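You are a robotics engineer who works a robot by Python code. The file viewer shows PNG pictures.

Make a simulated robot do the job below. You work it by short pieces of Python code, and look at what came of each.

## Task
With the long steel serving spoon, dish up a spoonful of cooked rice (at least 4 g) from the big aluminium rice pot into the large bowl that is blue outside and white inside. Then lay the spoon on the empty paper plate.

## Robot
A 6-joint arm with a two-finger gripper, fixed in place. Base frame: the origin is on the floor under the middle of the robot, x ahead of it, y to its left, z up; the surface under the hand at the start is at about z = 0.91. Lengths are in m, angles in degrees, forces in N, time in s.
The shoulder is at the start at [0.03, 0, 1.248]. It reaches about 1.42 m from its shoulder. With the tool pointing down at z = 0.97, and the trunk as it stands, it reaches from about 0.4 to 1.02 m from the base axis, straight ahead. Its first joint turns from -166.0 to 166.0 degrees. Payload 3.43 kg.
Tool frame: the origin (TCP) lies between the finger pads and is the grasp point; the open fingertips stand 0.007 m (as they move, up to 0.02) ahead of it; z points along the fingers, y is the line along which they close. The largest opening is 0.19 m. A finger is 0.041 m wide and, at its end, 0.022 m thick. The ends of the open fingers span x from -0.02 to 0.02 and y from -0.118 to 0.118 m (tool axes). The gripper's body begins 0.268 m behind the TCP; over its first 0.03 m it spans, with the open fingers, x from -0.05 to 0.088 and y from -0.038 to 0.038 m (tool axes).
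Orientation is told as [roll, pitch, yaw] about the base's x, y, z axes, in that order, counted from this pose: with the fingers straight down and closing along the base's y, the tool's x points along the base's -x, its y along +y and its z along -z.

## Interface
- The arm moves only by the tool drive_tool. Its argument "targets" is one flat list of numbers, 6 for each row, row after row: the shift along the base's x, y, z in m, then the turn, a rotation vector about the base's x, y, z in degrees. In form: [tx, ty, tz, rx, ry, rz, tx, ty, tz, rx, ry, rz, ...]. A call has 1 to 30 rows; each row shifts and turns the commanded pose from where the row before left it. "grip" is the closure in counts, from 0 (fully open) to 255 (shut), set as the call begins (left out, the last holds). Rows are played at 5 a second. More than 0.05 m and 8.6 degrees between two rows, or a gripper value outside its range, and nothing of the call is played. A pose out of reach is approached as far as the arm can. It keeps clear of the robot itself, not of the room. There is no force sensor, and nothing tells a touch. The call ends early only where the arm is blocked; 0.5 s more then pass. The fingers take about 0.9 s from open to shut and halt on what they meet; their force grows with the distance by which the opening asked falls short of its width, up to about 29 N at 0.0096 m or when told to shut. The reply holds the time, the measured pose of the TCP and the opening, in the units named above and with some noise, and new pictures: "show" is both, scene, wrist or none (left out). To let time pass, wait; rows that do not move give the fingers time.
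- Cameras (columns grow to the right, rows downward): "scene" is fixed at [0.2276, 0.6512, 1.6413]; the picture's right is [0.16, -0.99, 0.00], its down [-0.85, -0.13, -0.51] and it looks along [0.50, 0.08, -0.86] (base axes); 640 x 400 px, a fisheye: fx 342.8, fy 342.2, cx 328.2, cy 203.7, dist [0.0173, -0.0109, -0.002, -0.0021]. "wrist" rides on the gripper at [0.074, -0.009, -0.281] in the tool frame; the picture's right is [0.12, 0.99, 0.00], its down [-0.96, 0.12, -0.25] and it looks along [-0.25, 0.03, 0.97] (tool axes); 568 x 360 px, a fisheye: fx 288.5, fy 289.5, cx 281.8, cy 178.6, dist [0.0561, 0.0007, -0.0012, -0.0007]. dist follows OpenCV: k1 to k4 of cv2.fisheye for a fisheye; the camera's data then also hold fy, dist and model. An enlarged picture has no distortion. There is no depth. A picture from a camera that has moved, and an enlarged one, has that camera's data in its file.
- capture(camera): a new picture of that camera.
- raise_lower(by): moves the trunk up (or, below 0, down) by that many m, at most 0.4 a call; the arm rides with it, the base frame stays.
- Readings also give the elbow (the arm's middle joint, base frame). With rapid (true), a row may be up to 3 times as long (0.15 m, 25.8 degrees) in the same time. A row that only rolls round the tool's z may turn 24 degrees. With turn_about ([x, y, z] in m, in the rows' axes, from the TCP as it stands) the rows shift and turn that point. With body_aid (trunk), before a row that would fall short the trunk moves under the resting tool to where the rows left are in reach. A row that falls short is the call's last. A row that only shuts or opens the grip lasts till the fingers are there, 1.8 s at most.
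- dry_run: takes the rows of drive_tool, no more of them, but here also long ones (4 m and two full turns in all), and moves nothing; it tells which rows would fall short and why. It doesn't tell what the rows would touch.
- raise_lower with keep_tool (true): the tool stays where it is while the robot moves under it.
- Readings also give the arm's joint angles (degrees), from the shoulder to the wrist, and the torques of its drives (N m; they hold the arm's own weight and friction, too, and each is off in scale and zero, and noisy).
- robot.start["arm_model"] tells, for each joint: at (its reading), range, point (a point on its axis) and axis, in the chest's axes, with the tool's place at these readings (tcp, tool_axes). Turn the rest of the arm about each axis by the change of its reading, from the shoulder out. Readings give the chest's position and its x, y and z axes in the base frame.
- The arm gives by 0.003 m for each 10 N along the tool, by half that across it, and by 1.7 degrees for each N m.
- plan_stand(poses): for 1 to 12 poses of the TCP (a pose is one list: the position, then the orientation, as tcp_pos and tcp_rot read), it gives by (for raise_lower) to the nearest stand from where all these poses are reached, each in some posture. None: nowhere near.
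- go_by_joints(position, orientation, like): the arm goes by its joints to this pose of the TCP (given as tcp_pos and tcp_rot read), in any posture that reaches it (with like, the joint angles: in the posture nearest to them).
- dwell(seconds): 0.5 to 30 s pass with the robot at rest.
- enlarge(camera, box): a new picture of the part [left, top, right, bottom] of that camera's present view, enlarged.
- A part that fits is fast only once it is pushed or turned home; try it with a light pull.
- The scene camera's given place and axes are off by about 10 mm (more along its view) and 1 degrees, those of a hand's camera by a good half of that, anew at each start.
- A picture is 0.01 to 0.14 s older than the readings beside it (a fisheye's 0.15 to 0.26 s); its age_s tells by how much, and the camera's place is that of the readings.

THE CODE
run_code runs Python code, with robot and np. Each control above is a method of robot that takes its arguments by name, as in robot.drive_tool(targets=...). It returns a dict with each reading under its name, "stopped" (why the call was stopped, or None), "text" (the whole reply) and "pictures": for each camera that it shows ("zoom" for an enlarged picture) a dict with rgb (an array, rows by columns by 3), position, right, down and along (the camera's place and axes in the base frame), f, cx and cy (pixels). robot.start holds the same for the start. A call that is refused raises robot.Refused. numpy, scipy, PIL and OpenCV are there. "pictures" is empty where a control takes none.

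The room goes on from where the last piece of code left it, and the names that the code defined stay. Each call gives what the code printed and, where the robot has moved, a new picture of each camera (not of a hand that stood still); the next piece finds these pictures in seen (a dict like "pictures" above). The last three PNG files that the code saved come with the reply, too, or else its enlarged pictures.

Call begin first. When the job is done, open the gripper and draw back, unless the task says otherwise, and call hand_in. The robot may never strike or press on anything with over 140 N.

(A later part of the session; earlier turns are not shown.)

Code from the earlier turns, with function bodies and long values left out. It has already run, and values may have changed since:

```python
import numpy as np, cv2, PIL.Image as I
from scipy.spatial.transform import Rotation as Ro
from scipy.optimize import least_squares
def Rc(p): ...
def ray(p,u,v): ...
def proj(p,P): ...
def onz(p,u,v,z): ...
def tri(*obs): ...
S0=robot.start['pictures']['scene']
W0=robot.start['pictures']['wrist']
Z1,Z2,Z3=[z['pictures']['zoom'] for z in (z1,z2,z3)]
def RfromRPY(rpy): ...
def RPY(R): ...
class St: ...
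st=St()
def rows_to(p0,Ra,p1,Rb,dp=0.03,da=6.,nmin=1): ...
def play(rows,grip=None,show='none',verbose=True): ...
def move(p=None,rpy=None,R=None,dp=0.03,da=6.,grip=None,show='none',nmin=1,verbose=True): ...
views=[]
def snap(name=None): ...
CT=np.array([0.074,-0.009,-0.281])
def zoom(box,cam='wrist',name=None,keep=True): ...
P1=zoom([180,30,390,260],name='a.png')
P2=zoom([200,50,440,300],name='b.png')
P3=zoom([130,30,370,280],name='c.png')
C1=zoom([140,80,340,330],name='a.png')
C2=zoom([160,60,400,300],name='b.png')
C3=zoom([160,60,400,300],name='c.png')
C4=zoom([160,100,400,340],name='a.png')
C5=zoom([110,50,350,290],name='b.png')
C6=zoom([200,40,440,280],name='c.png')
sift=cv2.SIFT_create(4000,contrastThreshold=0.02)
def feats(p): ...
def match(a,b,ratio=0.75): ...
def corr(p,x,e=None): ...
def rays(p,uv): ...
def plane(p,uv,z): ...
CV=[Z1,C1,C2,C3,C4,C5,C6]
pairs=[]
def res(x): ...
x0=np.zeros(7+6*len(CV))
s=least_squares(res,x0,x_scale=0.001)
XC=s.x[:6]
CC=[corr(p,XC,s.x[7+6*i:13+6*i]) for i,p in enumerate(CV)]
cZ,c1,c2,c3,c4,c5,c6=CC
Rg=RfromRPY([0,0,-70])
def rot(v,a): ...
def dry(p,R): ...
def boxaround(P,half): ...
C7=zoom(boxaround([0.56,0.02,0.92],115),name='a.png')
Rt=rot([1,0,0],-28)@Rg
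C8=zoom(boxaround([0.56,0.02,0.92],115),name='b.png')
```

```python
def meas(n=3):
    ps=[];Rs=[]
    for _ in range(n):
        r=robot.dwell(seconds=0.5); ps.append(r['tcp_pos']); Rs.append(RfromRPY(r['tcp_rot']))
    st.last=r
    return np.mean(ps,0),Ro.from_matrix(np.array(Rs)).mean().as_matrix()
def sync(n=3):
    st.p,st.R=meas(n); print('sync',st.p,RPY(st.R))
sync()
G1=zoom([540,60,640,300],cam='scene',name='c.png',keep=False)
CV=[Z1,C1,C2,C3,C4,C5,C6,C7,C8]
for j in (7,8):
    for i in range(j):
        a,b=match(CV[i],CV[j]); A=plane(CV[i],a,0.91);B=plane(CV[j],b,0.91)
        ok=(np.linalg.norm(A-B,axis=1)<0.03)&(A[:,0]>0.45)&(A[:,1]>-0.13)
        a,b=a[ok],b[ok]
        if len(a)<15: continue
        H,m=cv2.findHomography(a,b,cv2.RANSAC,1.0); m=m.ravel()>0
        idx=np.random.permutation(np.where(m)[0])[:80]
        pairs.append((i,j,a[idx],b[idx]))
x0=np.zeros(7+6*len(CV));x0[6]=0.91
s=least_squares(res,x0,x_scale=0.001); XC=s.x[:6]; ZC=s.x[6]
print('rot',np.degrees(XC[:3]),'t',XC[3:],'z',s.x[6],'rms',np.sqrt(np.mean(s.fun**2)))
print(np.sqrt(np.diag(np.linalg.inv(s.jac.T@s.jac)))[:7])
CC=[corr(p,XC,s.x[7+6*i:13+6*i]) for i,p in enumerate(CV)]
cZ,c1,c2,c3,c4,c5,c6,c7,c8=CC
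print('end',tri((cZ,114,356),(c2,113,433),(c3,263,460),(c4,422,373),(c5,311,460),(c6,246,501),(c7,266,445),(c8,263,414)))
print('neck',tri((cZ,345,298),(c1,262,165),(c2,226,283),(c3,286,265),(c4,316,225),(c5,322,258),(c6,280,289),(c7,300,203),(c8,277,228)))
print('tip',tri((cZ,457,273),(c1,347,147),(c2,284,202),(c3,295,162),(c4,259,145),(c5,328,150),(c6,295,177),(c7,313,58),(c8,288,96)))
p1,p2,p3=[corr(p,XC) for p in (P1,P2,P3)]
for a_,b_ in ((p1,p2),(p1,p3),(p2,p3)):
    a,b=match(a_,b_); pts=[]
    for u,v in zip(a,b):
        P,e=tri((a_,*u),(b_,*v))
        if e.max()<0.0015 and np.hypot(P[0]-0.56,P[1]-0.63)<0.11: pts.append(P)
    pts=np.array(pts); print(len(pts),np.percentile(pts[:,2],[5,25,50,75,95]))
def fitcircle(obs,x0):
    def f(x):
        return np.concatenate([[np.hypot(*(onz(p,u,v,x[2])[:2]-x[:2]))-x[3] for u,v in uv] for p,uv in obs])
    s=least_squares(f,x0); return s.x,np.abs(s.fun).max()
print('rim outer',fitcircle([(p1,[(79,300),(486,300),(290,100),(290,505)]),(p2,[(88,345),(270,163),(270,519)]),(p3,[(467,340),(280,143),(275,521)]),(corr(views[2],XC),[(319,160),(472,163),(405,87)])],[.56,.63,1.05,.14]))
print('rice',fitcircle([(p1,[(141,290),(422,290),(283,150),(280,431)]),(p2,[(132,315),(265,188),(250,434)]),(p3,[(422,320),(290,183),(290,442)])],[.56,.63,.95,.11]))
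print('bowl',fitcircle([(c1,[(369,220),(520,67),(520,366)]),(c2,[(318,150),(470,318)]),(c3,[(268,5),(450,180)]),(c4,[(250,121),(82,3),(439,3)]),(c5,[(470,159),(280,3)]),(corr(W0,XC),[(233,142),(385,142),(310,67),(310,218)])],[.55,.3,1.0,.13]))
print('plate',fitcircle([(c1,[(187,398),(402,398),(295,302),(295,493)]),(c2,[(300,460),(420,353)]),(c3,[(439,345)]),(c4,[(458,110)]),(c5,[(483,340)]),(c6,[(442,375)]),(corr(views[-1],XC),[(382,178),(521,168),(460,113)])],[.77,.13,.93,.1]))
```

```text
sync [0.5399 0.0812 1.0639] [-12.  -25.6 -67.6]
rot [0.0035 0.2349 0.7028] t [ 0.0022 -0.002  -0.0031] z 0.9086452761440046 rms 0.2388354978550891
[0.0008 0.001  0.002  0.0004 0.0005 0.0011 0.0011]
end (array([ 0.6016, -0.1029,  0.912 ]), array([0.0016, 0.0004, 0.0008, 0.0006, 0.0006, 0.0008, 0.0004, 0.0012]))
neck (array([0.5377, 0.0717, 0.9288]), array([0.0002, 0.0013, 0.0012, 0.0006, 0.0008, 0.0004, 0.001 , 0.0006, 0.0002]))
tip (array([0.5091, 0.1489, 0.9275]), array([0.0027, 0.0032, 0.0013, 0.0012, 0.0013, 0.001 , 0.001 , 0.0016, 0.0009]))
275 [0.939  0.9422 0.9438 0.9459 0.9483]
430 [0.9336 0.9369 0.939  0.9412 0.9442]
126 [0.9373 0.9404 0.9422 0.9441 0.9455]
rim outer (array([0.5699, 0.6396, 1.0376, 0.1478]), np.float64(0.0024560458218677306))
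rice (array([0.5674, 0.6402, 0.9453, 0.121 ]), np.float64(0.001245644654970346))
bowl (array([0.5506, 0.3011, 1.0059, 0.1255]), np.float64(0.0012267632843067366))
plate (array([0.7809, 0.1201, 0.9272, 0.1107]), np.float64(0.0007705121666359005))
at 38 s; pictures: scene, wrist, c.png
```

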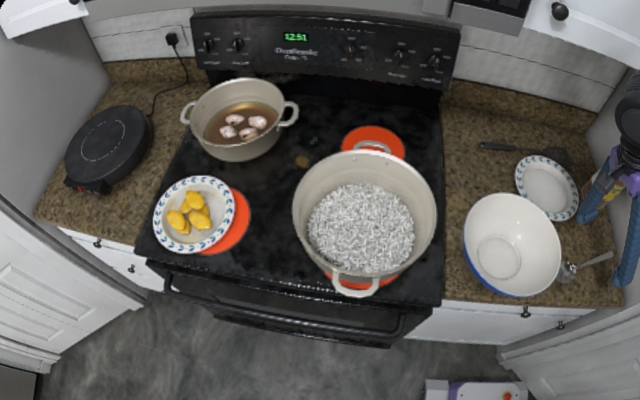

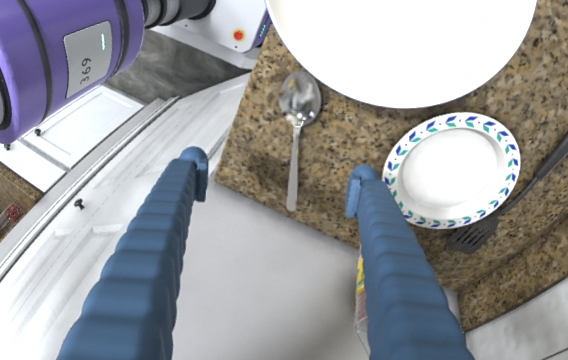

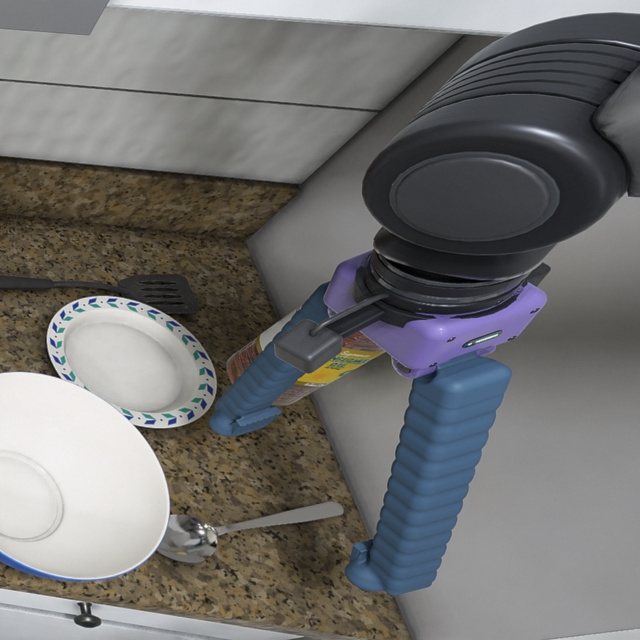

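```python
E=np.array([0.6016,-0.1029,0.912]);N=np.array([0.5377,0.0717,0.9288]);T=np.array([0.5091,0.1489,0.9275])
d=(T-E)*[1,1,0]; d/=np.linalg.norm(d); nrm=np.cross([0,0,1],d); print(d,np.degrees(np.arctan2(-d[1],-d[0])))
def onplane(p,u,v,P0,n):
    o,r=ray(p,u,v); return o+r*((P0-o)@n)/(r@n)
im=c7['rgb']; I.fromarray(im[180:460,220:360]).resize((560,1120),I.LANCZOS).save('a.png')
for u,v in [(300,203),(297,230),(293,260),(288,290),(283,320),(278,350),(273,380),(270,410),(266,440)]:
    P=onplane(c7,u,v,E,nrm); print(((P-E)@d).round(3),P[2].round(4))
move([0.54,0.12,1.15],R=Rg); move([0.50,0.50,1.22],rpy=[0,0,-70],grip=150); robot.dwell(seconds=0.5)
u,v=proj(S0,st.p)[0]; print(u,v)
F1=zoom([int(u-55),int(v-65),int(u+55),int(v+45)],cam='scene',name='b.png',keep=False)
move(rpy=[0,0,-25],grip=235); r=robot.dwell(seconds=0.5); print(r['opening'])
F2=zoom([int(u-55),int(v-65),int(u+55),int(v+45)],cam='scene',name='c.png',keep=False)
```

```text
[-0.3448  0.9387  0.    ] -69.8289374261044
0.186 0.9277
0.169 0.9278
0.149 0.9264
0.127 0.9228
0.104 0.919
0.079 0.915
0.054 0.9107
0.029 0.9112
0.003 0.9092
cmd [0.54 0.12 1.15] [  0.   0. -70.] meas [0.537, 0.1214, 1.153] [0.3, -0.1, -70.1] open 0.1454 q [-13.5, 11.0, 0.0, 117.2, -0.1, 51.4, 83.5]
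cmd [0.5  0.5  1.22] [  0.   0. -70.] meas [0.4992, 0.5014, 1.2209] [0.2, -0.3, -70.0] open 0.0779 q [-47.2, 23.5, 0.0, 87.9, -0.4, 68.5, 117.4]
456.8949699542085 205.07375810573032
cmd [0.5  0.5  1.22] [  0.   0. -25.] meas [0.4981, 0.5004, 1.2205] [0.0, 0.0, -25.1] open 0.0143 q [-47.0, 23.5, 0.0, 88.1, -0.1, 68.5, 72.0]
0.0143
at 46 s; pictures: scene, wrist, a.png, b.png, c.png
```

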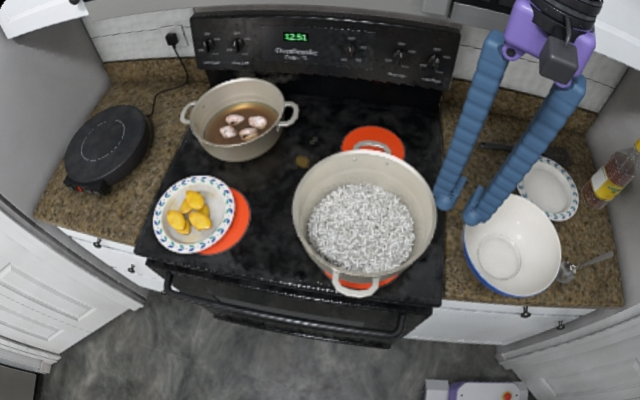

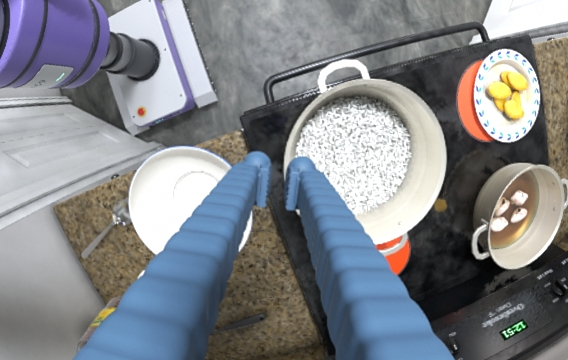

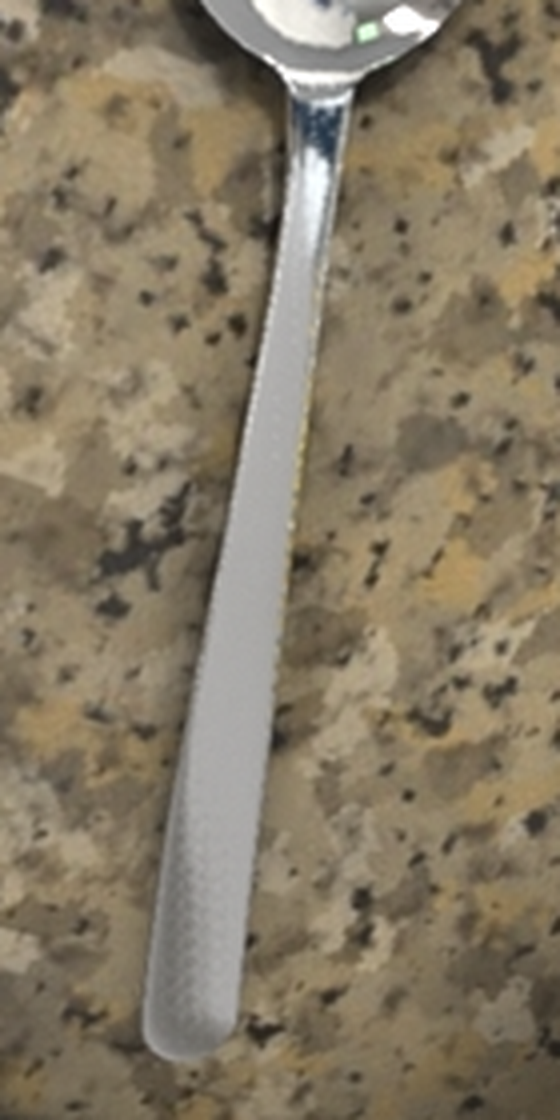

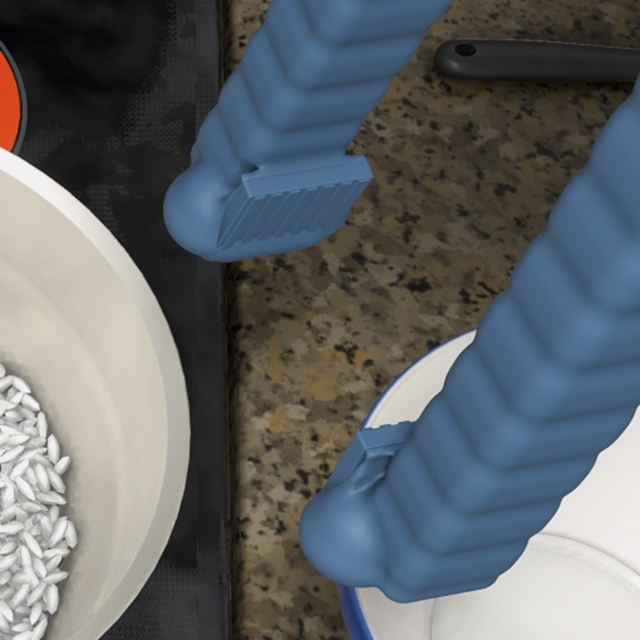

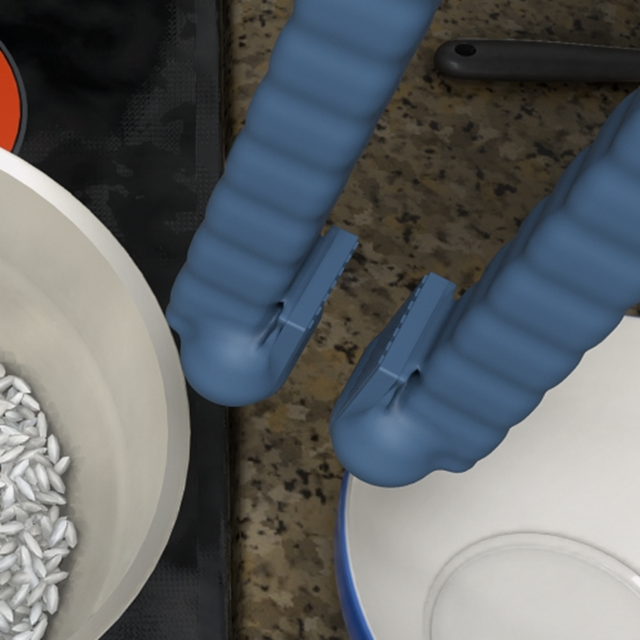

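```python
sync(2)
Rt=rot([1,0,0],55)@RfromRPY([0,0,-40]); print(Rt[:,2])
dry([0.50,0.68,1.24],Rt)
move([0.50,0.68,1.24],R=Rt,grip=225); pm,Rm=meas(2)
u,v=proj(S0,st.p)[0]; print(u,v)
F3=zoom([int(u-50),int(v-50),int(u+50),int(v+50)],cam='scene',name='a.png',keep=False)
Rt=rot([1,0,0],55)@RfromRPY([0,0,-85])
move(R=Rt,grip=120); pm2,Rm2=meas(2)
F4=zoom([int(u-65),int(v-65),int(u+65),int(v+65)],cam='scene',name='b.png',keep=False)
```

```text
sync [0.4981 0.5002 1.2208] [  0.   -0.1 -25.2]
[ 0.      0.8192 -0.5736]
every row is in reach
cmd [0.5  0.68 1.24] [ 47.6  31.8 -25.7] meas [0.5023, 0.6796, 1.2394] [47.6, 31.8, -25.6] open 0.0225 q [-35.8, 21.8, 0.0, 114.6, 85.5, 41.9, 7.3]
338.02349441762703 180.98901776785985
cmd [0.5  0.68 1.24] [  7.1  54.7 -81.3] meas [0.5015, 0.6804, 1.2401] [7.0, 54.8, -81.1] open 0.1003 q [-35.8, 21.8, 0.0, 114.9, 86.2, 42.0, 51.5]
at 53 s; pictures: scene, wrist, a.png, b.png
```

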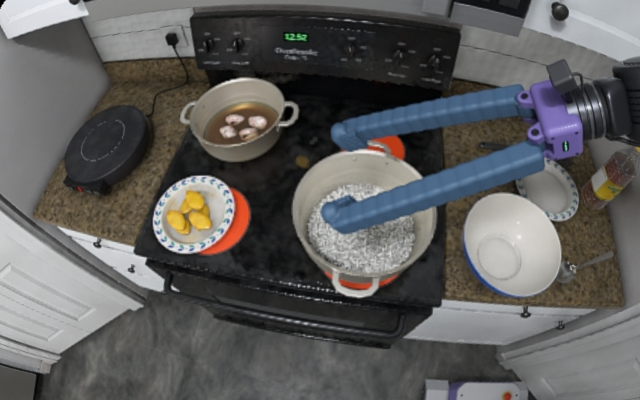

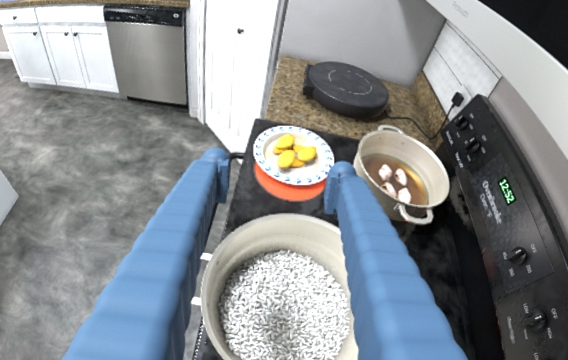

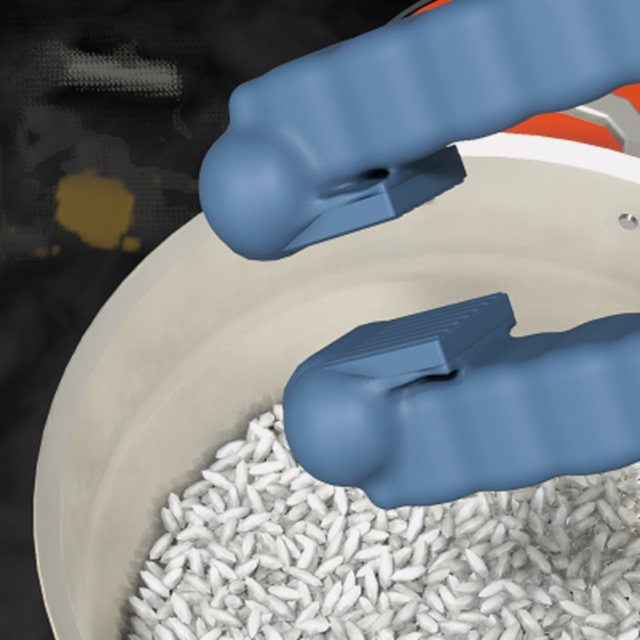

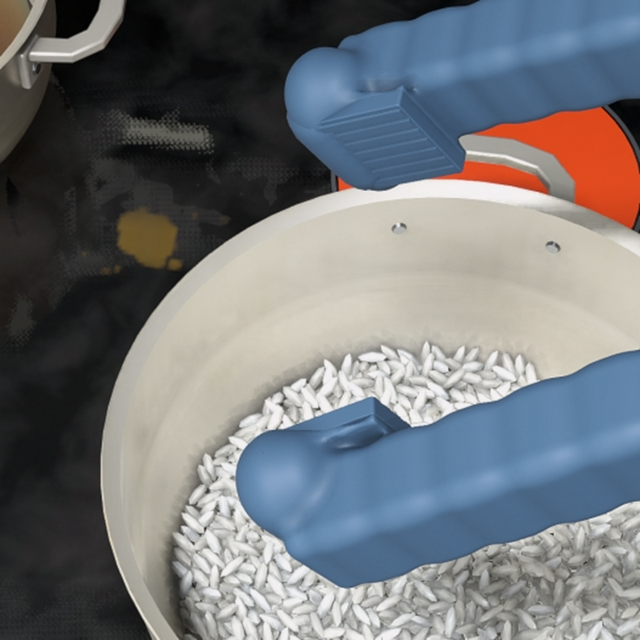

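```python
Rg=RfromRPY([0,0,-69.9])
move([0.50,0.50,1.22],R=Rg,grip=190)
move([0.54,0.10,1.15]); 
G=E+0.125*d; G[2]=0.9295; print(G)
dry(G,Rg)
move([G[0],G[1],1.05]); move([G[0],G[1],0.975],dp=0.015)
sync(2); move([G[0],G[1],0.975],R=Rg); print(meas(2))
snap()
def overlay(p,pts,name,col=(255,0,0),lines=None):
    im=p['rgb'].copy(); q=corr(p,XC) if p.get('cam','wrist')=='wrist' else p
    for u,v in proj(q,np.array(pts)): cv2.circle(im,(int(round(u)),int(round(v))),3,col,1)
    I.fromarray(im).save(name)
A1=zoom([190,70,370,290])
overlay(A1,[E,N,T,[G[0],G[1],0.9245],st.p],'a.png')
```

```text
cmd [0.5  0.5  1.22] [ -0.    0.  -69.9] meas [0.5024, 0.5012, 1.2207] [0.3, 0.2, -69.8] open 0.0479 q [-46.8, 23.5, 0.0, 87.9, 0.0, 68.2, 116.5]
cmd [0.54 0.1  1.15] [ -0.    0.  -69.9] meas [0.5426, 0.1, 1.1499] [0.2, 0.2, -69.7] open 0.0479 q [-10.9, 11.2, 0.0, 117.1, 0.3, 51.5, 80.4]
[0.5585 0.0144 0.9295]
every row is in reach
cmd [0.5585 0.0144 1.05  ] [ -0.    0.  -69.9] meas [0.5591, 0.014, 1.051] [0.1, 0.4, -69.8] open 0.0479 q [-1.2, 18.6, 0.0, 122.6, 0.6, 38.8, 70.5]
cmd [0.5585 0.0144 0.975 ] [ -0.    0.  -69.9] meas [0.5592, 0.0152, 0.9752] [0.0, 0.0, -69.7] open 0.0479 q [-1.6, 24.9, 0.0, 126.0, 0.2, 29.1, 71.1]
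sync [0.5593 0.0152 0.9755] [  0.1  -0.  -69.7]
cmd [0.5585 0.0144 0.975 ] [  0.    0.  -69.9] meas [0.5595, 0.0148, 0.9742] [0.1, 0.0, -69.7] open 0.0479 q [-1.5, 24.8, 0.0, 126.3, 0.2, 28.8, 71.1]
(array([0.5595, 0.0148, 0.9742]), array([[-0.3469,  0.9379,  0.0016],
       [ 0.9379,  0.3469,  0.0006],
       [ 0.    ,  0.0017, -1.    ]]))
at 65 s; pictures: scene, wrist, a.png
```

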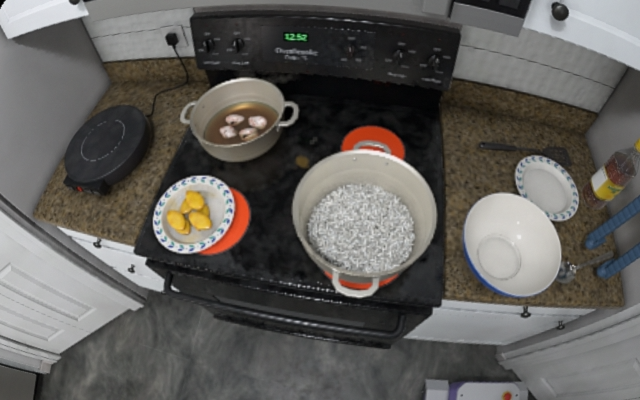

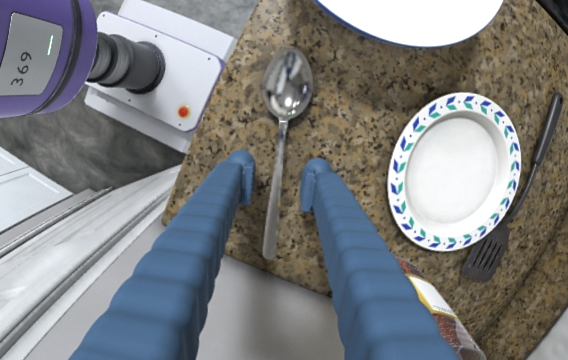

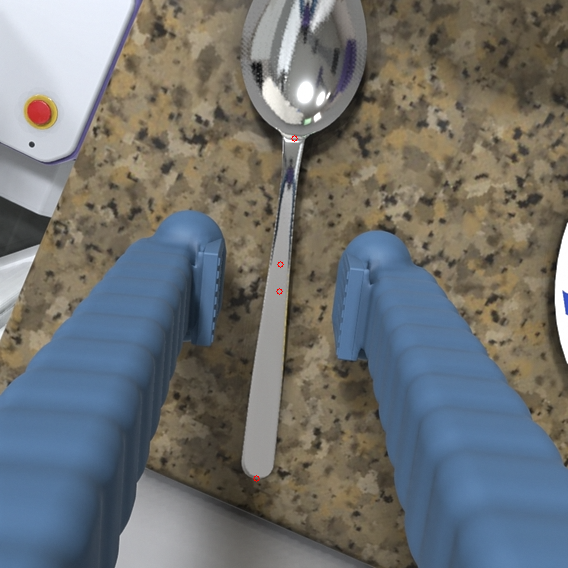

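```python
move([G[0],G[1],0.94],dp=0.01); pm,Rm=meas(2); print(pm,RPY(Rm),st.last['joint torques'])
st.p=pm; st.R=Rm
move(G+[0,0,0.0003],R=Rg,dp=0.004); pm,Rm=meas(3); print(pm,RPY(Rm),st.last['joint torques'])
for g in (215,230):
    r=play([[0]*6]*2,grip=g)
print(r['joint torques'])
A2=zoom([200,20,380,280],name='a.png')
u,v=proj(S0,st.p)[0]
zoom([int(u-45),int(v-35),int(u+45),int(v+35)],cam='scene',name='b.png',keep=False);
```

```text
cmd [0.5585 0.0144 0.94  ] [  0.    0.  -69.9] meas [0.5579, 0.0148, 0.938] [0.0, 0.0, -69.7] open 0.0479 q [-1.5, 28.2, 0.0, 127.4, 0.2, 24.3, 71.1]
[0.5589 0.0151 0.939 ] [  0.1  -0.  -69.7] [0.13, -36.13, 0.7, -8.44, 0.03, 0.12, 0.05]
cmd [0.5585 0.0144 0.9298] [  0.    0.  -69.9] meas [0.5585, 0.0154, 0.9296] [0.1, 0.2, -70.2] open 0.0479 q [-1.5, 29.1, 0.0, 127.6, 0.2, 23.2, 71.5]
[0.5582 0.0155 0.9297] [  0.1   0.2 -70.2] [0.36, -36.59, 0.76, -7.61, 0.05, 0.1, 0.05]
cmd [0.5585 0.0144 0.9298] [  0.    0.  -69.9] meas [0.5592, 0.0141, 0.9302] [0.0, 0.2, -70.2] open 0.0302 q [-1.5, 29.1, 0.0, 127.6, 0.2, 23.3, 71.5]
cmd [0.5585 0.0144 0.9298] [  0.    0.  -69.9] meas [0.559, 0.0139, 0.9303] [0.0, 0.2, -70.2] open 0.0179 q [-1.5, 29.1, 0.0, 127.6, 0.2, 23.3, 71.5]
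[0.54, -36.75, 0.83, -7.79, 0.06, -0.01, 0.01]
at 71 s; pictures: scene, wrist, a.png, b.png
```

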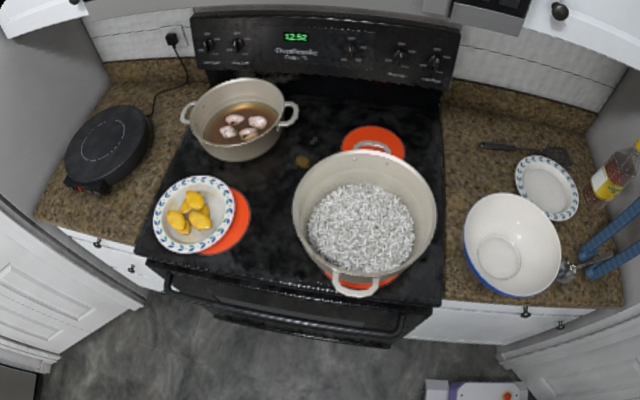

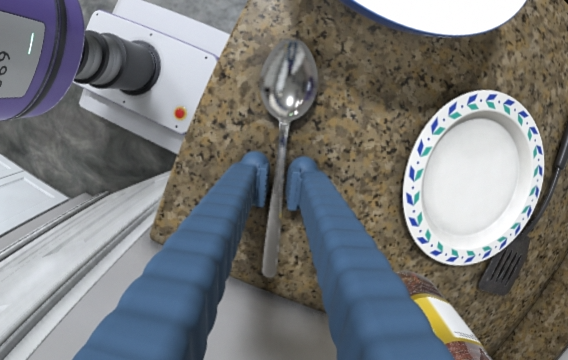

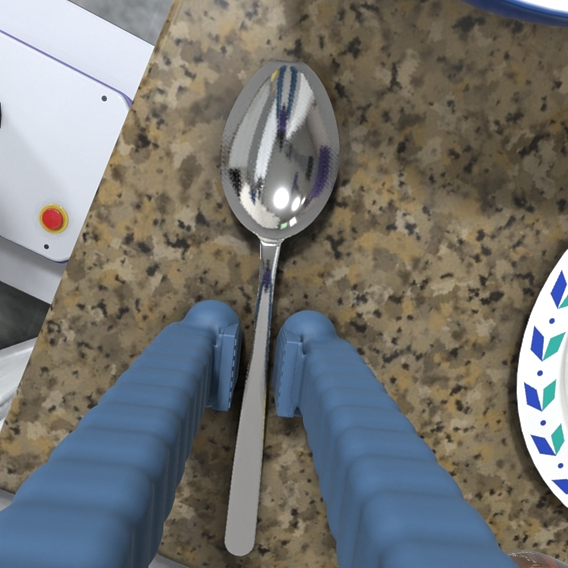

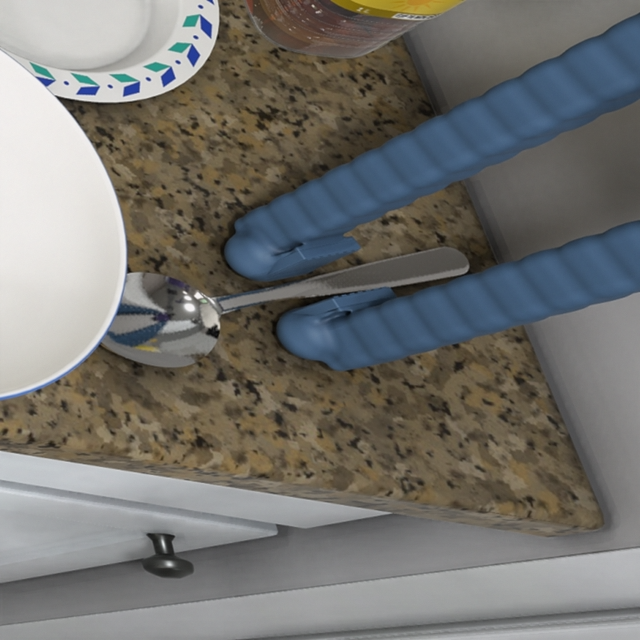

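```python
move(st.p+[0,0,-0.0008])
r=play([[0]*6]*4,grip=255); pg,Rgm=meas(3); print(pg,RPY(Rgm),st.last['opening'],st.last['joint torques'])
A3=zoom([200,20,380,280],name='a.png')
move(st.p+[0,0,0.04],dp=0.008); robot.dwell(seconds=0.5)
A4=zoom([200,20,380,280],name='b.png')
u,v=proj(S0,st.p)[0]
zoom([int(u-50),int(v-35),int(u+40),int(v+35)],cam='scene',name='c.png',keep=False);
```

```text
cmd [0.5585 0.0144 0.929 ] [  0.    0.  -69.9] meas [0.5593, 0.014, 0.93] [0.0, 0.2, -70.2] open 0.0179 q [-1.5, 29.2, 0.0, 127.5, 0.2, 23.4, 71.5]
cmd [0.5585 0.0144 0.929 ] [  0.    0.  -69.9] meas [0.5593, 0.0139, 0.9298] [0.0, 0.2, -70.2] open 0.0117 q [-1.5, 29.1, 0.0, 127.6, 0.1, 23.3, 71.6]
[0.5593 0.0139 0.9298] [  0.    0.1 -70.2] 0.0117 [0.99, -35.12, 0.62, -6.62, -0.05, 0.35, 0.07]
cmd [0.5585 0.0144 0.969 ] [  0.    0.  -69.9] meas [0.559, 0.0143, 0.9696] [0.0, 0.1, -70.2] open 0.0117 q [-1.5, 25.3, 0.0, 126.3, 0.0, 28.3, 71.7]
at 76 s; pictures: scene, wrist, a.png, b.png, c.png
```

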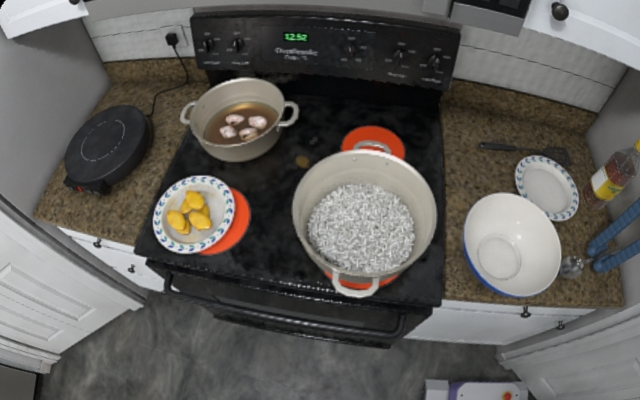

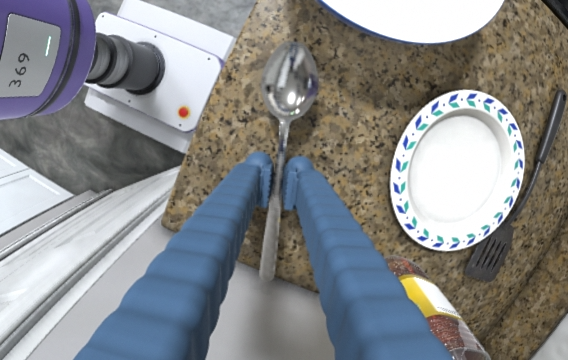

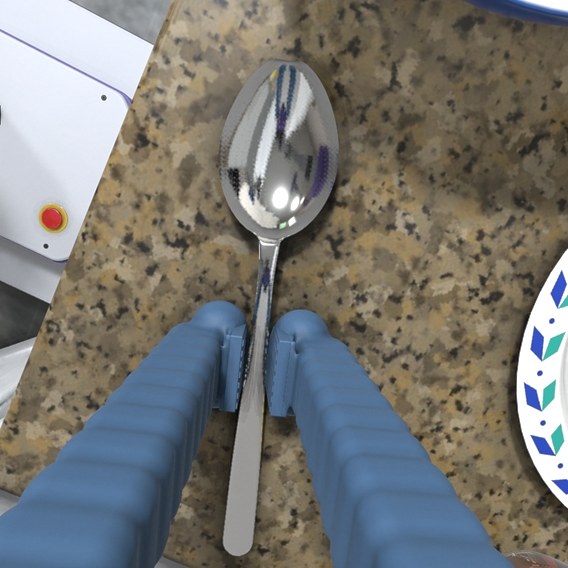

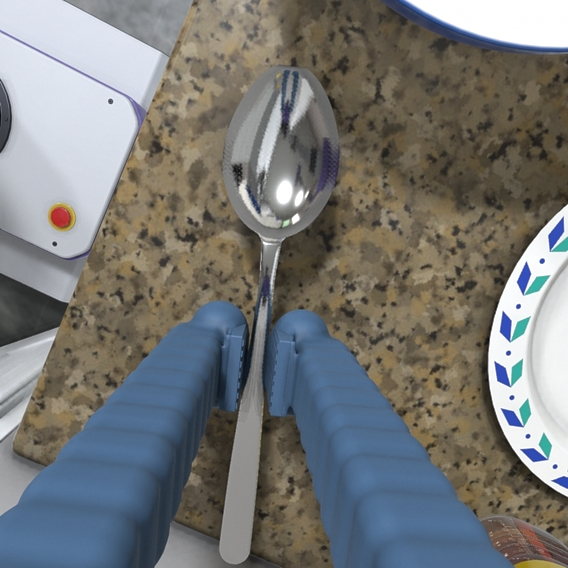

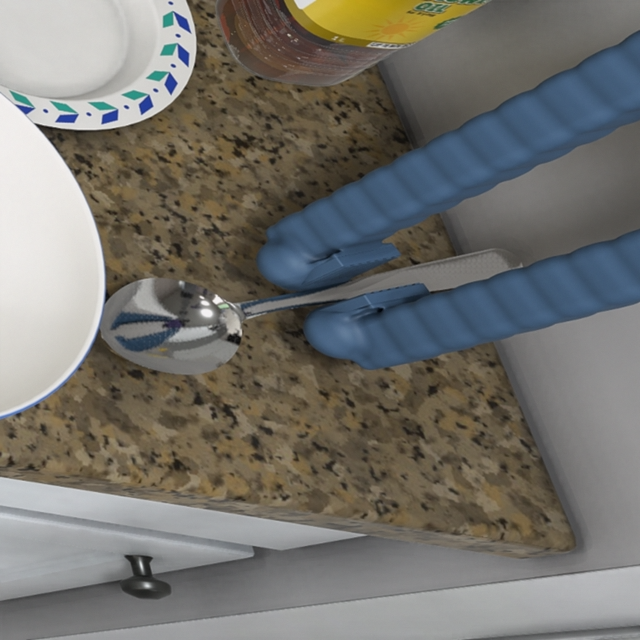

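```python
robot.dwell(seconds=3)
A5=zoom([200,20,380,280],name='a.png')
A6=zoom([245,140,315,220],name='b.png')
def spoon_pitch(p,tipuv,enduv,neckuv,pm=None,Rm=None):
    q=corr(p,XC); out=[]
    # tool pose from the camera's nominal data
    Rct=Rc(W0).T@RfromRPY(robot.start['tcp_rot']); Rt=Rc(p)@Rct; pt=p['position']-Rt@CT
    def f(x):
        R=Ro.from_rotvec(x[:3]).as_matrix(); P=(SP-SG)@R.T+SG+x[3:]
        return np.r_[(proj(q,P@Rt.T+pt)-np.array([tipuv,neckuv,enduv])).ravel(),x[3:]/0.001,x[0]/0.02]
    s=least_squares(f,np.zeros(6)); return np.degrees(s.x[:3]),s.x[3:],np.abs(s.fun).max()
SP=(np.array([T,N,E])-pg)@Rgm; SG=np.array([-0.02,0,0.009]); print(SP)
print(spoon_pitch(A3,(285,61),(237,556),(269,241)))
print(spoon_pitch(A4,(286,66),(234,565),(271,240)))
```

```text
[[ 0.144  -0.0015  0.0026]
 [ 0.0617 -0.0007  0.0011]
 [-0.1243  0.0002  0.0176]]
(array([ 0.13  , -0.9554, -0.3282]), array([ 0.0001, -0.0001,  0.0005]), np.float64(0.46974861986552696))
(array([ 0.4249, -5.0286,  0.179 ]), array([ 0.0003, -0.0003, -0.0005]), np.float64(1.4343216161802275))
at 79 s; pictures: scene, wrist, a.png, b.png
```

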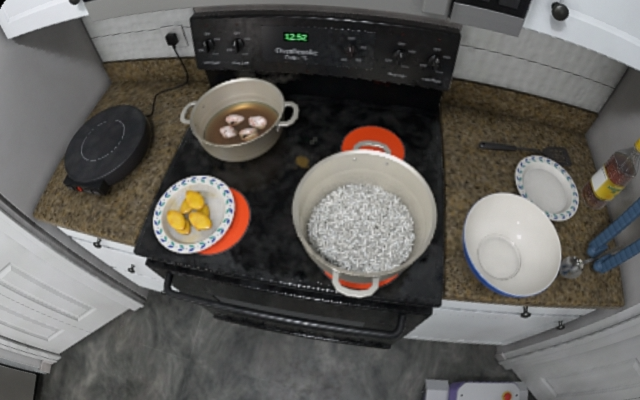

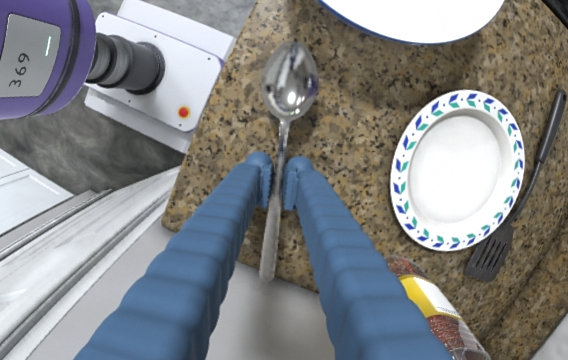

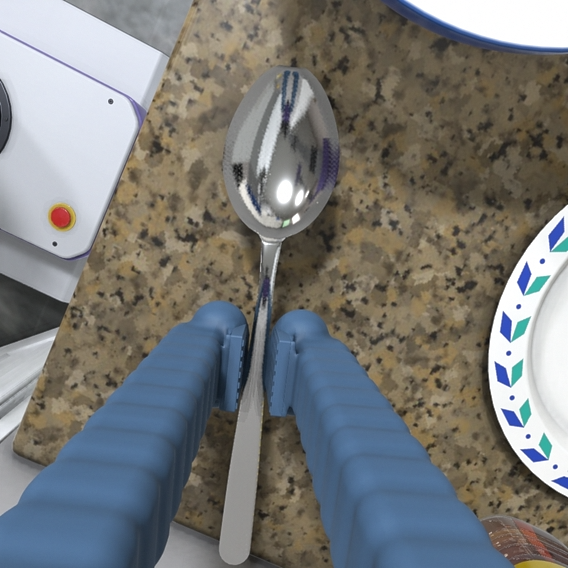

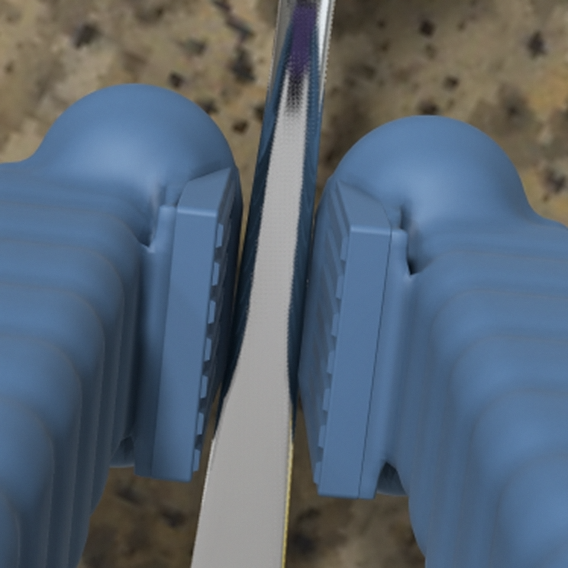

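```python
print('stain',tri((p1,437,497),(p3,445,501)), 'stove corner',tri((p1,68,96),(p2,66,134),(p3,87,129)))
print('rivets',tri((p1,218,470),(p2,208,484),(p3,224,487)),tri((p1,309,479),(p2,290,492),(p3,309,495)))
print('burner', fitcircle([(p1,[(163,545),(331,555),(186,492)]),(p2,[(143,535),(299,540),(160,490)]),(p3,[(189,545),(349,545),(198,510)]),(corr(views[3],XC),[(232,253),(308,255),(270,286)]),(corr(views[2],XC),[(320,268),(348,294),(343,236)])],[.8,.63,.915,.08]))
obs=[]
for w in (c1,c2,c3,c6,cZ):
    a,b=match(Z2,w); B=plane(w,b,ZC); A=plane(Z2,a,ZC); ok=np.linalg.norm(A-B,axis=1)<0.06
    H,m=cv2.findHomography(b[ok],a[ok],cv2.RANSAC,1.5); m=m.ravel()>0; obs.append((Z2,a[ok][m][:60],B[ok][m][:60])); print(m.sum())
obs.append((Z3,np.array([(276,142),(377,154),(112,149)]),np.array([tri((p1,309,479),(p2,290,492),(p3,309,495))[0],tri((p1,218,470),(p2,208,484),(p3,224,487))[0],tri((p1,437,497),(p3,445,501))[0]])))
rimuv=[(80,300),(542,325),(305,110),(300,512)]
def f(x):
    r=[((proj(corr(p,x),P)-uv)*(1 if len(uv)>5 else 2)).ravel() for p,uv,P in obs]
    q=corr(Z3,x); r.append([(np.hypot(*(onz(q,u,v,1.0376)[:2]-[0.5699,0.6396]))-0.1478)/0.0005 for u,v in rimuv])
    return np.concatenate(r+[x[:3]/0.02,x[3:]/0.012])
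s2=least_squares(f,np.zeros(6),loss='soft_l1',x_scale=0.01); XS=s2.x; print(np.degrees(XS[:3]),XS[3:],np.sqrt(np.mean(s2.fun**2)),s2.fun[-16:-6])
move([st.p[0],st.p[1],1.12],dp=0.015)
move([0.58,0.50,1.14],dp=0.02); robot.dwell(seconds=0.5)
A7=zoom([200,20,380,280],name='a.png')
Sc=corr(S0,XS); u,v=proj(Sc,st.p)[0]
H1=zoom([int(u-85),int(v-55),int(u+75),int(v+55)],cam='scene',name='b.png',keep=False);
```

```text
stain (array([0.7491, 0.8145, 0.9174]), array([0., 0.])) stove corner (array([0.4202, 0.4416, 0.9108]), array([0.0005, 0.0013, 0.0015]))
rivets (array([0.7013, 0.603 , 1.018 ]), array([0.0006, 0.001 , 0.0008])) (array([0.701 , 0.6757, 1.0186]), array([0.0006, 0.0013, 0.0007]))
burner (array([0.8231, 0.6351, 0.9177, 0.0859]), np.float64(0.001980466737547204))
419
266
176
156
293
[-0.1329 -0.7995  0.0952] [-0.0018  0.0081  0.0023] 0.36840443906009307 [ 2.085  -2.0752  1.4585 -1.2198  1.8051  2.7372  0.3606 -1.4271  0.6795 -0.4062]
cmd [0.5585 0.0144 1.12  ] [  0.    0.  -69.9] meas [0.5601, 0.0124, 1.1198] [0.0, 0.1, -70.2] open 0.0117 q [-1.4, 13.8, 0.0, 118.2, 0.0, 48.0, 71.6]
cmd [0.58 0.5  1.14] [  0.    0.  -69.9] meas [0.5824, 0.4981, 1.1398] [0.0, 0.4, -70.3] open 0.0117 q [-41.9, 31.6, 0.0, 85.0, 0.4, 63.2, 112.0]
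at 88 s; pictures: scene, wrist, a.png, b.png
```

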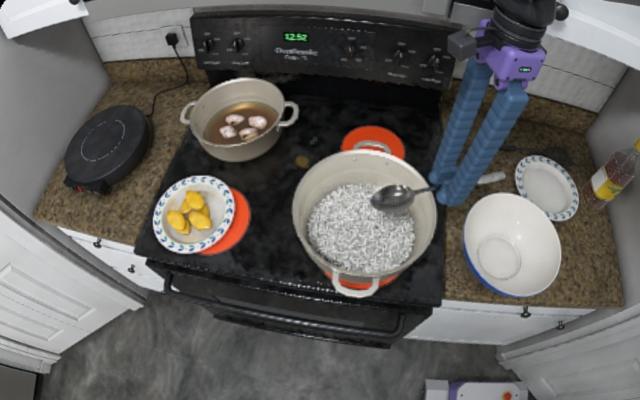

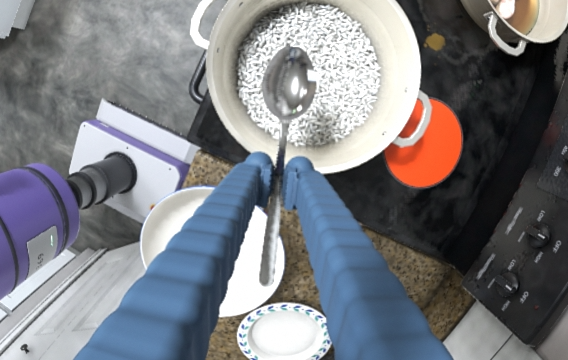

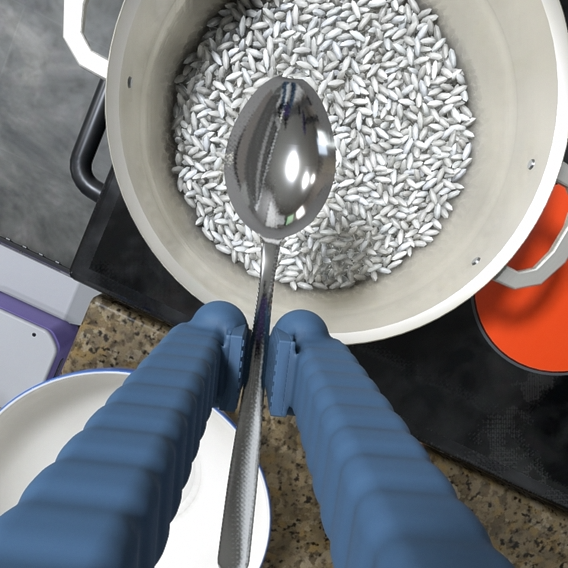

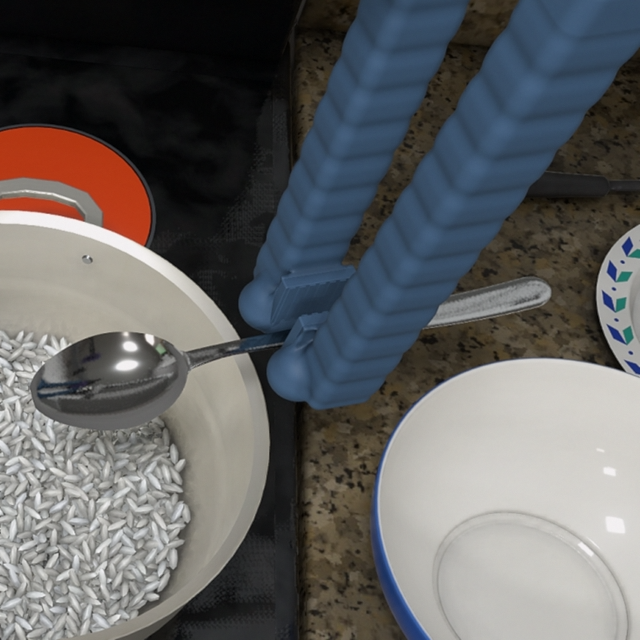

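```python
print(spoon_pitch(A7,(286,77),(233,575),(271,242)))
def smooth(p=None,R=None,vmax=0.02,amax=4.,grip=None,nmin=4,verbose=True):
    p=st.p if p is None else np.array(p,float); R=st.R if R is None else R
    rv=Ro.from_matrix(R@st.R.T).as_rotvec(degrees=True); dd=p-st.p
    n=max(nmin,int(np.ceil(1.57*max(np.linalg.norm(dd)/vmax,np.linalg.norm(rv)/amax))))
    w=np.diff((1-np.cos(np.linspace(0,np.pi,n+1)))/2)
    return play([list(dd*k)+list(rv*k) for k in w],grip=grip,verbose=verbose)
smooth([G[0],G[1],1.10],vmax=0.027)
A8=zoom([200,20,380,280],name='a.png')
smooth([G[0],G[1],0.975],vmax=0.015)
A9=zoom([200,20,380,280],name='b.png')
```

```text
(array([ 0.3172, -9.6635,  0.4052]), array([-0.0007, -0.0002, -0.0006]), np.float64(1.0568091493336738))
cmd [0.5585 0.0144 1.1   ] [  0.    0.  -69.9] meas [0.56, 0.0135, 1.1004] [-0.1, -0.1, -70.2] open 0.0117 q [-1.5, 15.1, 0.0, 119.5, -0.1, 45.4, 71.8]
cmd [0.5585 0.0144 0.975 ] [  0.    0.  -69.9] meas [0.5605, 0.0124, 0.9747] [-0.1, -0.1, -70.2] open 0.0117 q [-1.4, 25.0, 0.0, 125.9, -0.2, 29.1, 71.9]
at 97 s; pictures: scene, wrist, a.png, b.png
```

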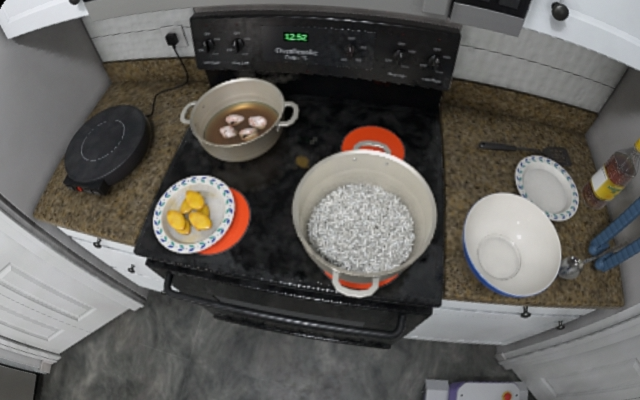

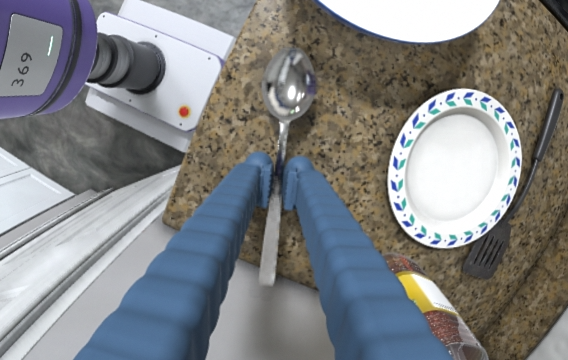

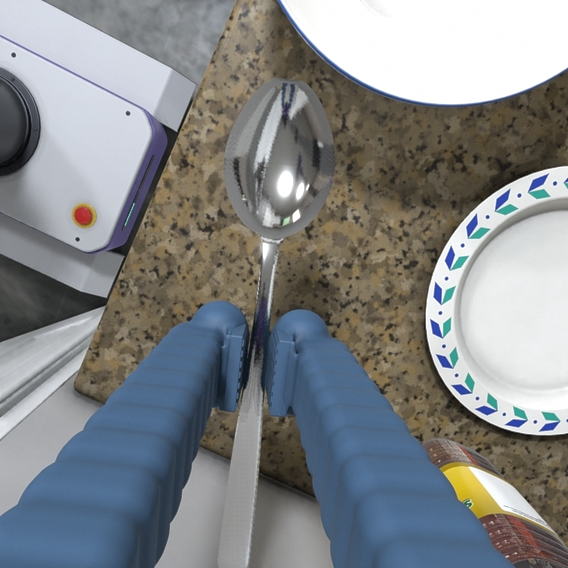

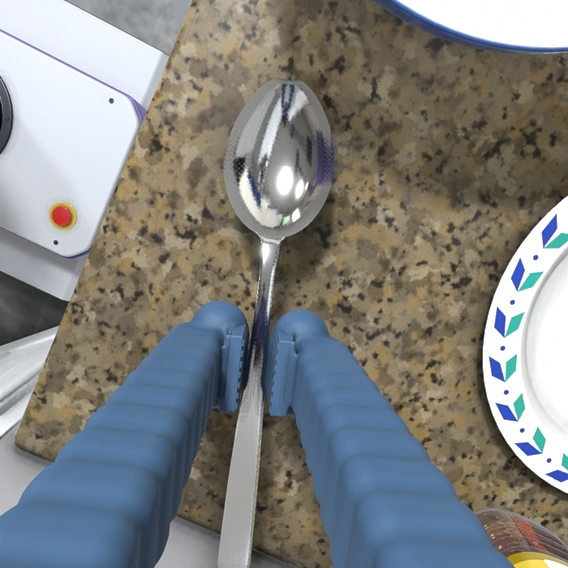

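```python
smooth([G[0],G[1],0.9305],vmax=0.006); print(meas(1)[0])
play([[0]*6]*3,grip=240); play([[0]*6]*3,grip=205)
smooth(st.p+[0,0,0.03],vmax=0.012)
smooth(st.p+0.02*d,vmax=0.012); robot.dwell(seconds=0.5)
B1=zoom([200,20,380,280],name='a.png')
B2=zoom([235,120,325,210],name='b.png')
```

```text
cmd [0.5585 0.0144 0.9305] [  0.    0.  -69.9] meas [0.5606, 0.0135, 0.9307] [-0.1, 0.1, -70.3] open 0.0117 q [-1.4, 29.2, 0.0, 127.3, 0.1, 23.5, 71.6]
[0.5605 0.0134 0.9308]
cmd [0.5585 0.0144 0.9305] [  0.    0.  -69.9] meas [0.5609, 0.0133, 0.9309] [-0.2, 0.0, -70.3] open 0.0117 q [-1.4, 29.2, 0.0, 127.2, 0.0, 23.7, 71.7]
cmd [0.5585 0.0144 0.9305] [  0.    0.  -69.9] meas [0.5606, 0.0132, 0.931] [-0.2, 0.1, -70.3] open 0.0374 q [-1.4, 29.2, 0.0, 127.2, 0.0, 23.8, 71.7]
cmd [0.5585 0.0144 0.9605] [  0.    0.  -69.9] meas [0.5601, 0.0129, 0.9602] [-0.1, 0.0, -70.3] open 0.0374 q [-1.5, 26.4, 0.0, 126.3, 0.0, 27.5, 71.8]
cmd [0.5516 0.0332 0.9605] [  0.    0.  -69.9] meas [0.553, 0.0314, 0.96] [-0.2, -0.1, -70.3] open 0.0374 q [-3.5, 26.1, 0.0, 127.1, -0.3, 26.9, 74.1]
at 105 s; pictures: scene, wrist, a.png, b.png
```

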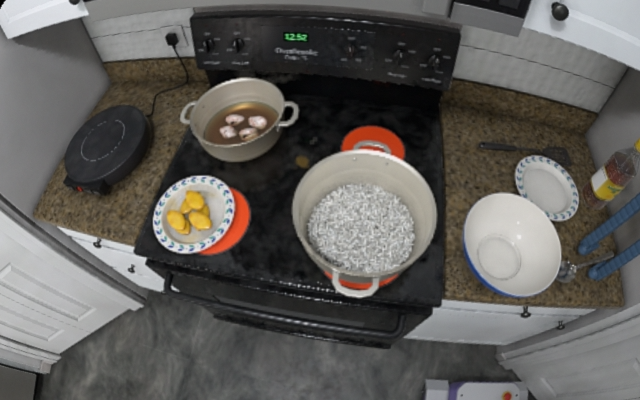

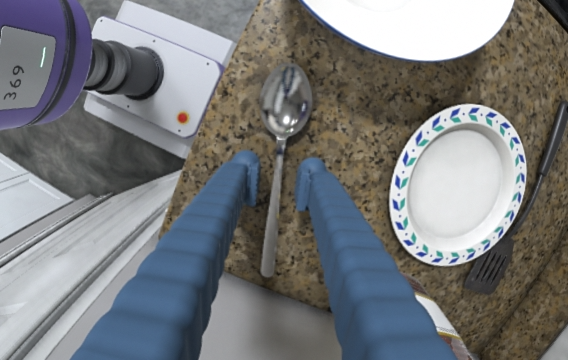

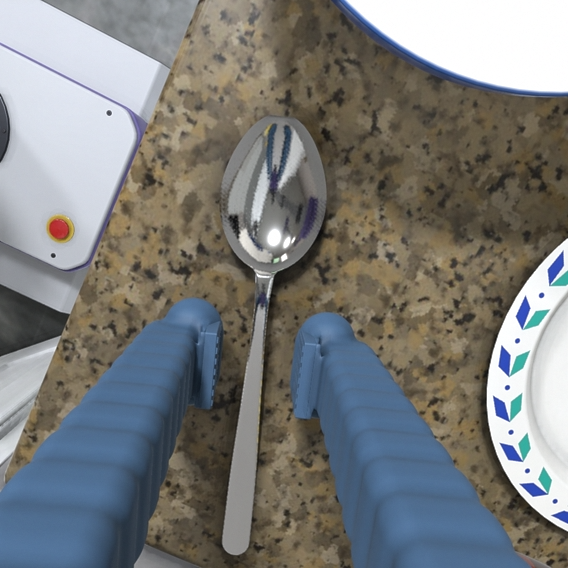

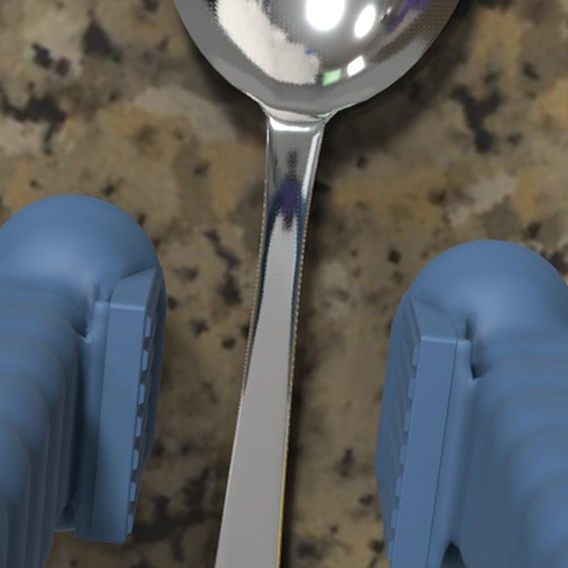

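```python
def toolpose(p):
    Rct=Rc(W0).T@RfromRPY(robot.start['tcp_rot']); Rt=Rc(p)@Rct; return p['position']-Rt@CT,Rt
b1,b2=corr(B1,XC),corr(B2,XC)
E2=onz(b1,234,555,0.912);N2=onz(b1,265,273,0.9288);T2=onz(b1,276,117,0.9275); print(E2,N2,T2)
d2=(T2-E2)*[1,1,0]; d2/=np.linalg.norm(d2); print(d2,np.degrees(np.arctan2(-d2[1],-d2[0])))
g=B2['rgb'].astype(float)
for v,ul,ur,z in [(120,267,324,.9288),(150,267,319,.929),(190,265,313,.929),(240,261,307,.929),(300,254,301,.928),(360,245,296,.927),(420,237,291,.926),(500,224,286,.924),(560,216,281,.923)]:
    a=onz(b2,ul,v,z);b=onz(b2,ur,v+5,z); print(round(((a+b)/2-E2)@d2,4),round(np.linalg.norm(a-b),4),round(((a+b)/2-E2)@np.cross([0,0,1],d2),4))
pt,Rt=toolpose(B2)
def intool(p,u,v,zt):
    pt,Rt=toolpose(p); P=onplane(corr(p,XC),u,v,pt+Rt[:,2]*zt,Rt[:,2]); return (P-pt)@Rt
print('pad top front',intool(B2,146,309,-0.018),'rear',intool(B2,127,543,-0.018),'pad bottom front',intool(B2,158,267,0.008),'sphere end',intool(B2,80,195,0.008),intool(B2,490,240,0.008))
I.fromarray(B2['rgb'][80:400,200:380]).resize((720,1280),I.LANCZOS).save('a.png')
```

```text
[ 0.601 -0.105  0.912] [0.5378 0.0718 0.9288] [0.5079 0.1463 0.9275]
[-0.3472  0.9378  0.    ] -69.68454810526562
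0.1869 0.01 -0.0019
0.1816 0.0092 -0.002
0.1745 0.0085 -0.0019
0.1655 0.0082 -0.0019
0.1543 0.0085 -0.0018
0.1429 0.0093 -0.0016
0.1312 0.01 -0.0015
0.1149 0.0117 -0.0013
0.1025 0.0124 -0.0011
pad top front [ 0.0171 -0.0215 -0.018 ] rear [-0.0206 -0.0212 -0.018 ] pad bottom front [ 0.0186 -0.0215  0.008 ] sphere end [ 0.0292 -0.0353  0.008 ] [0.029  0.0326 0.008 ]
at 105 s; pictures: a.png
```

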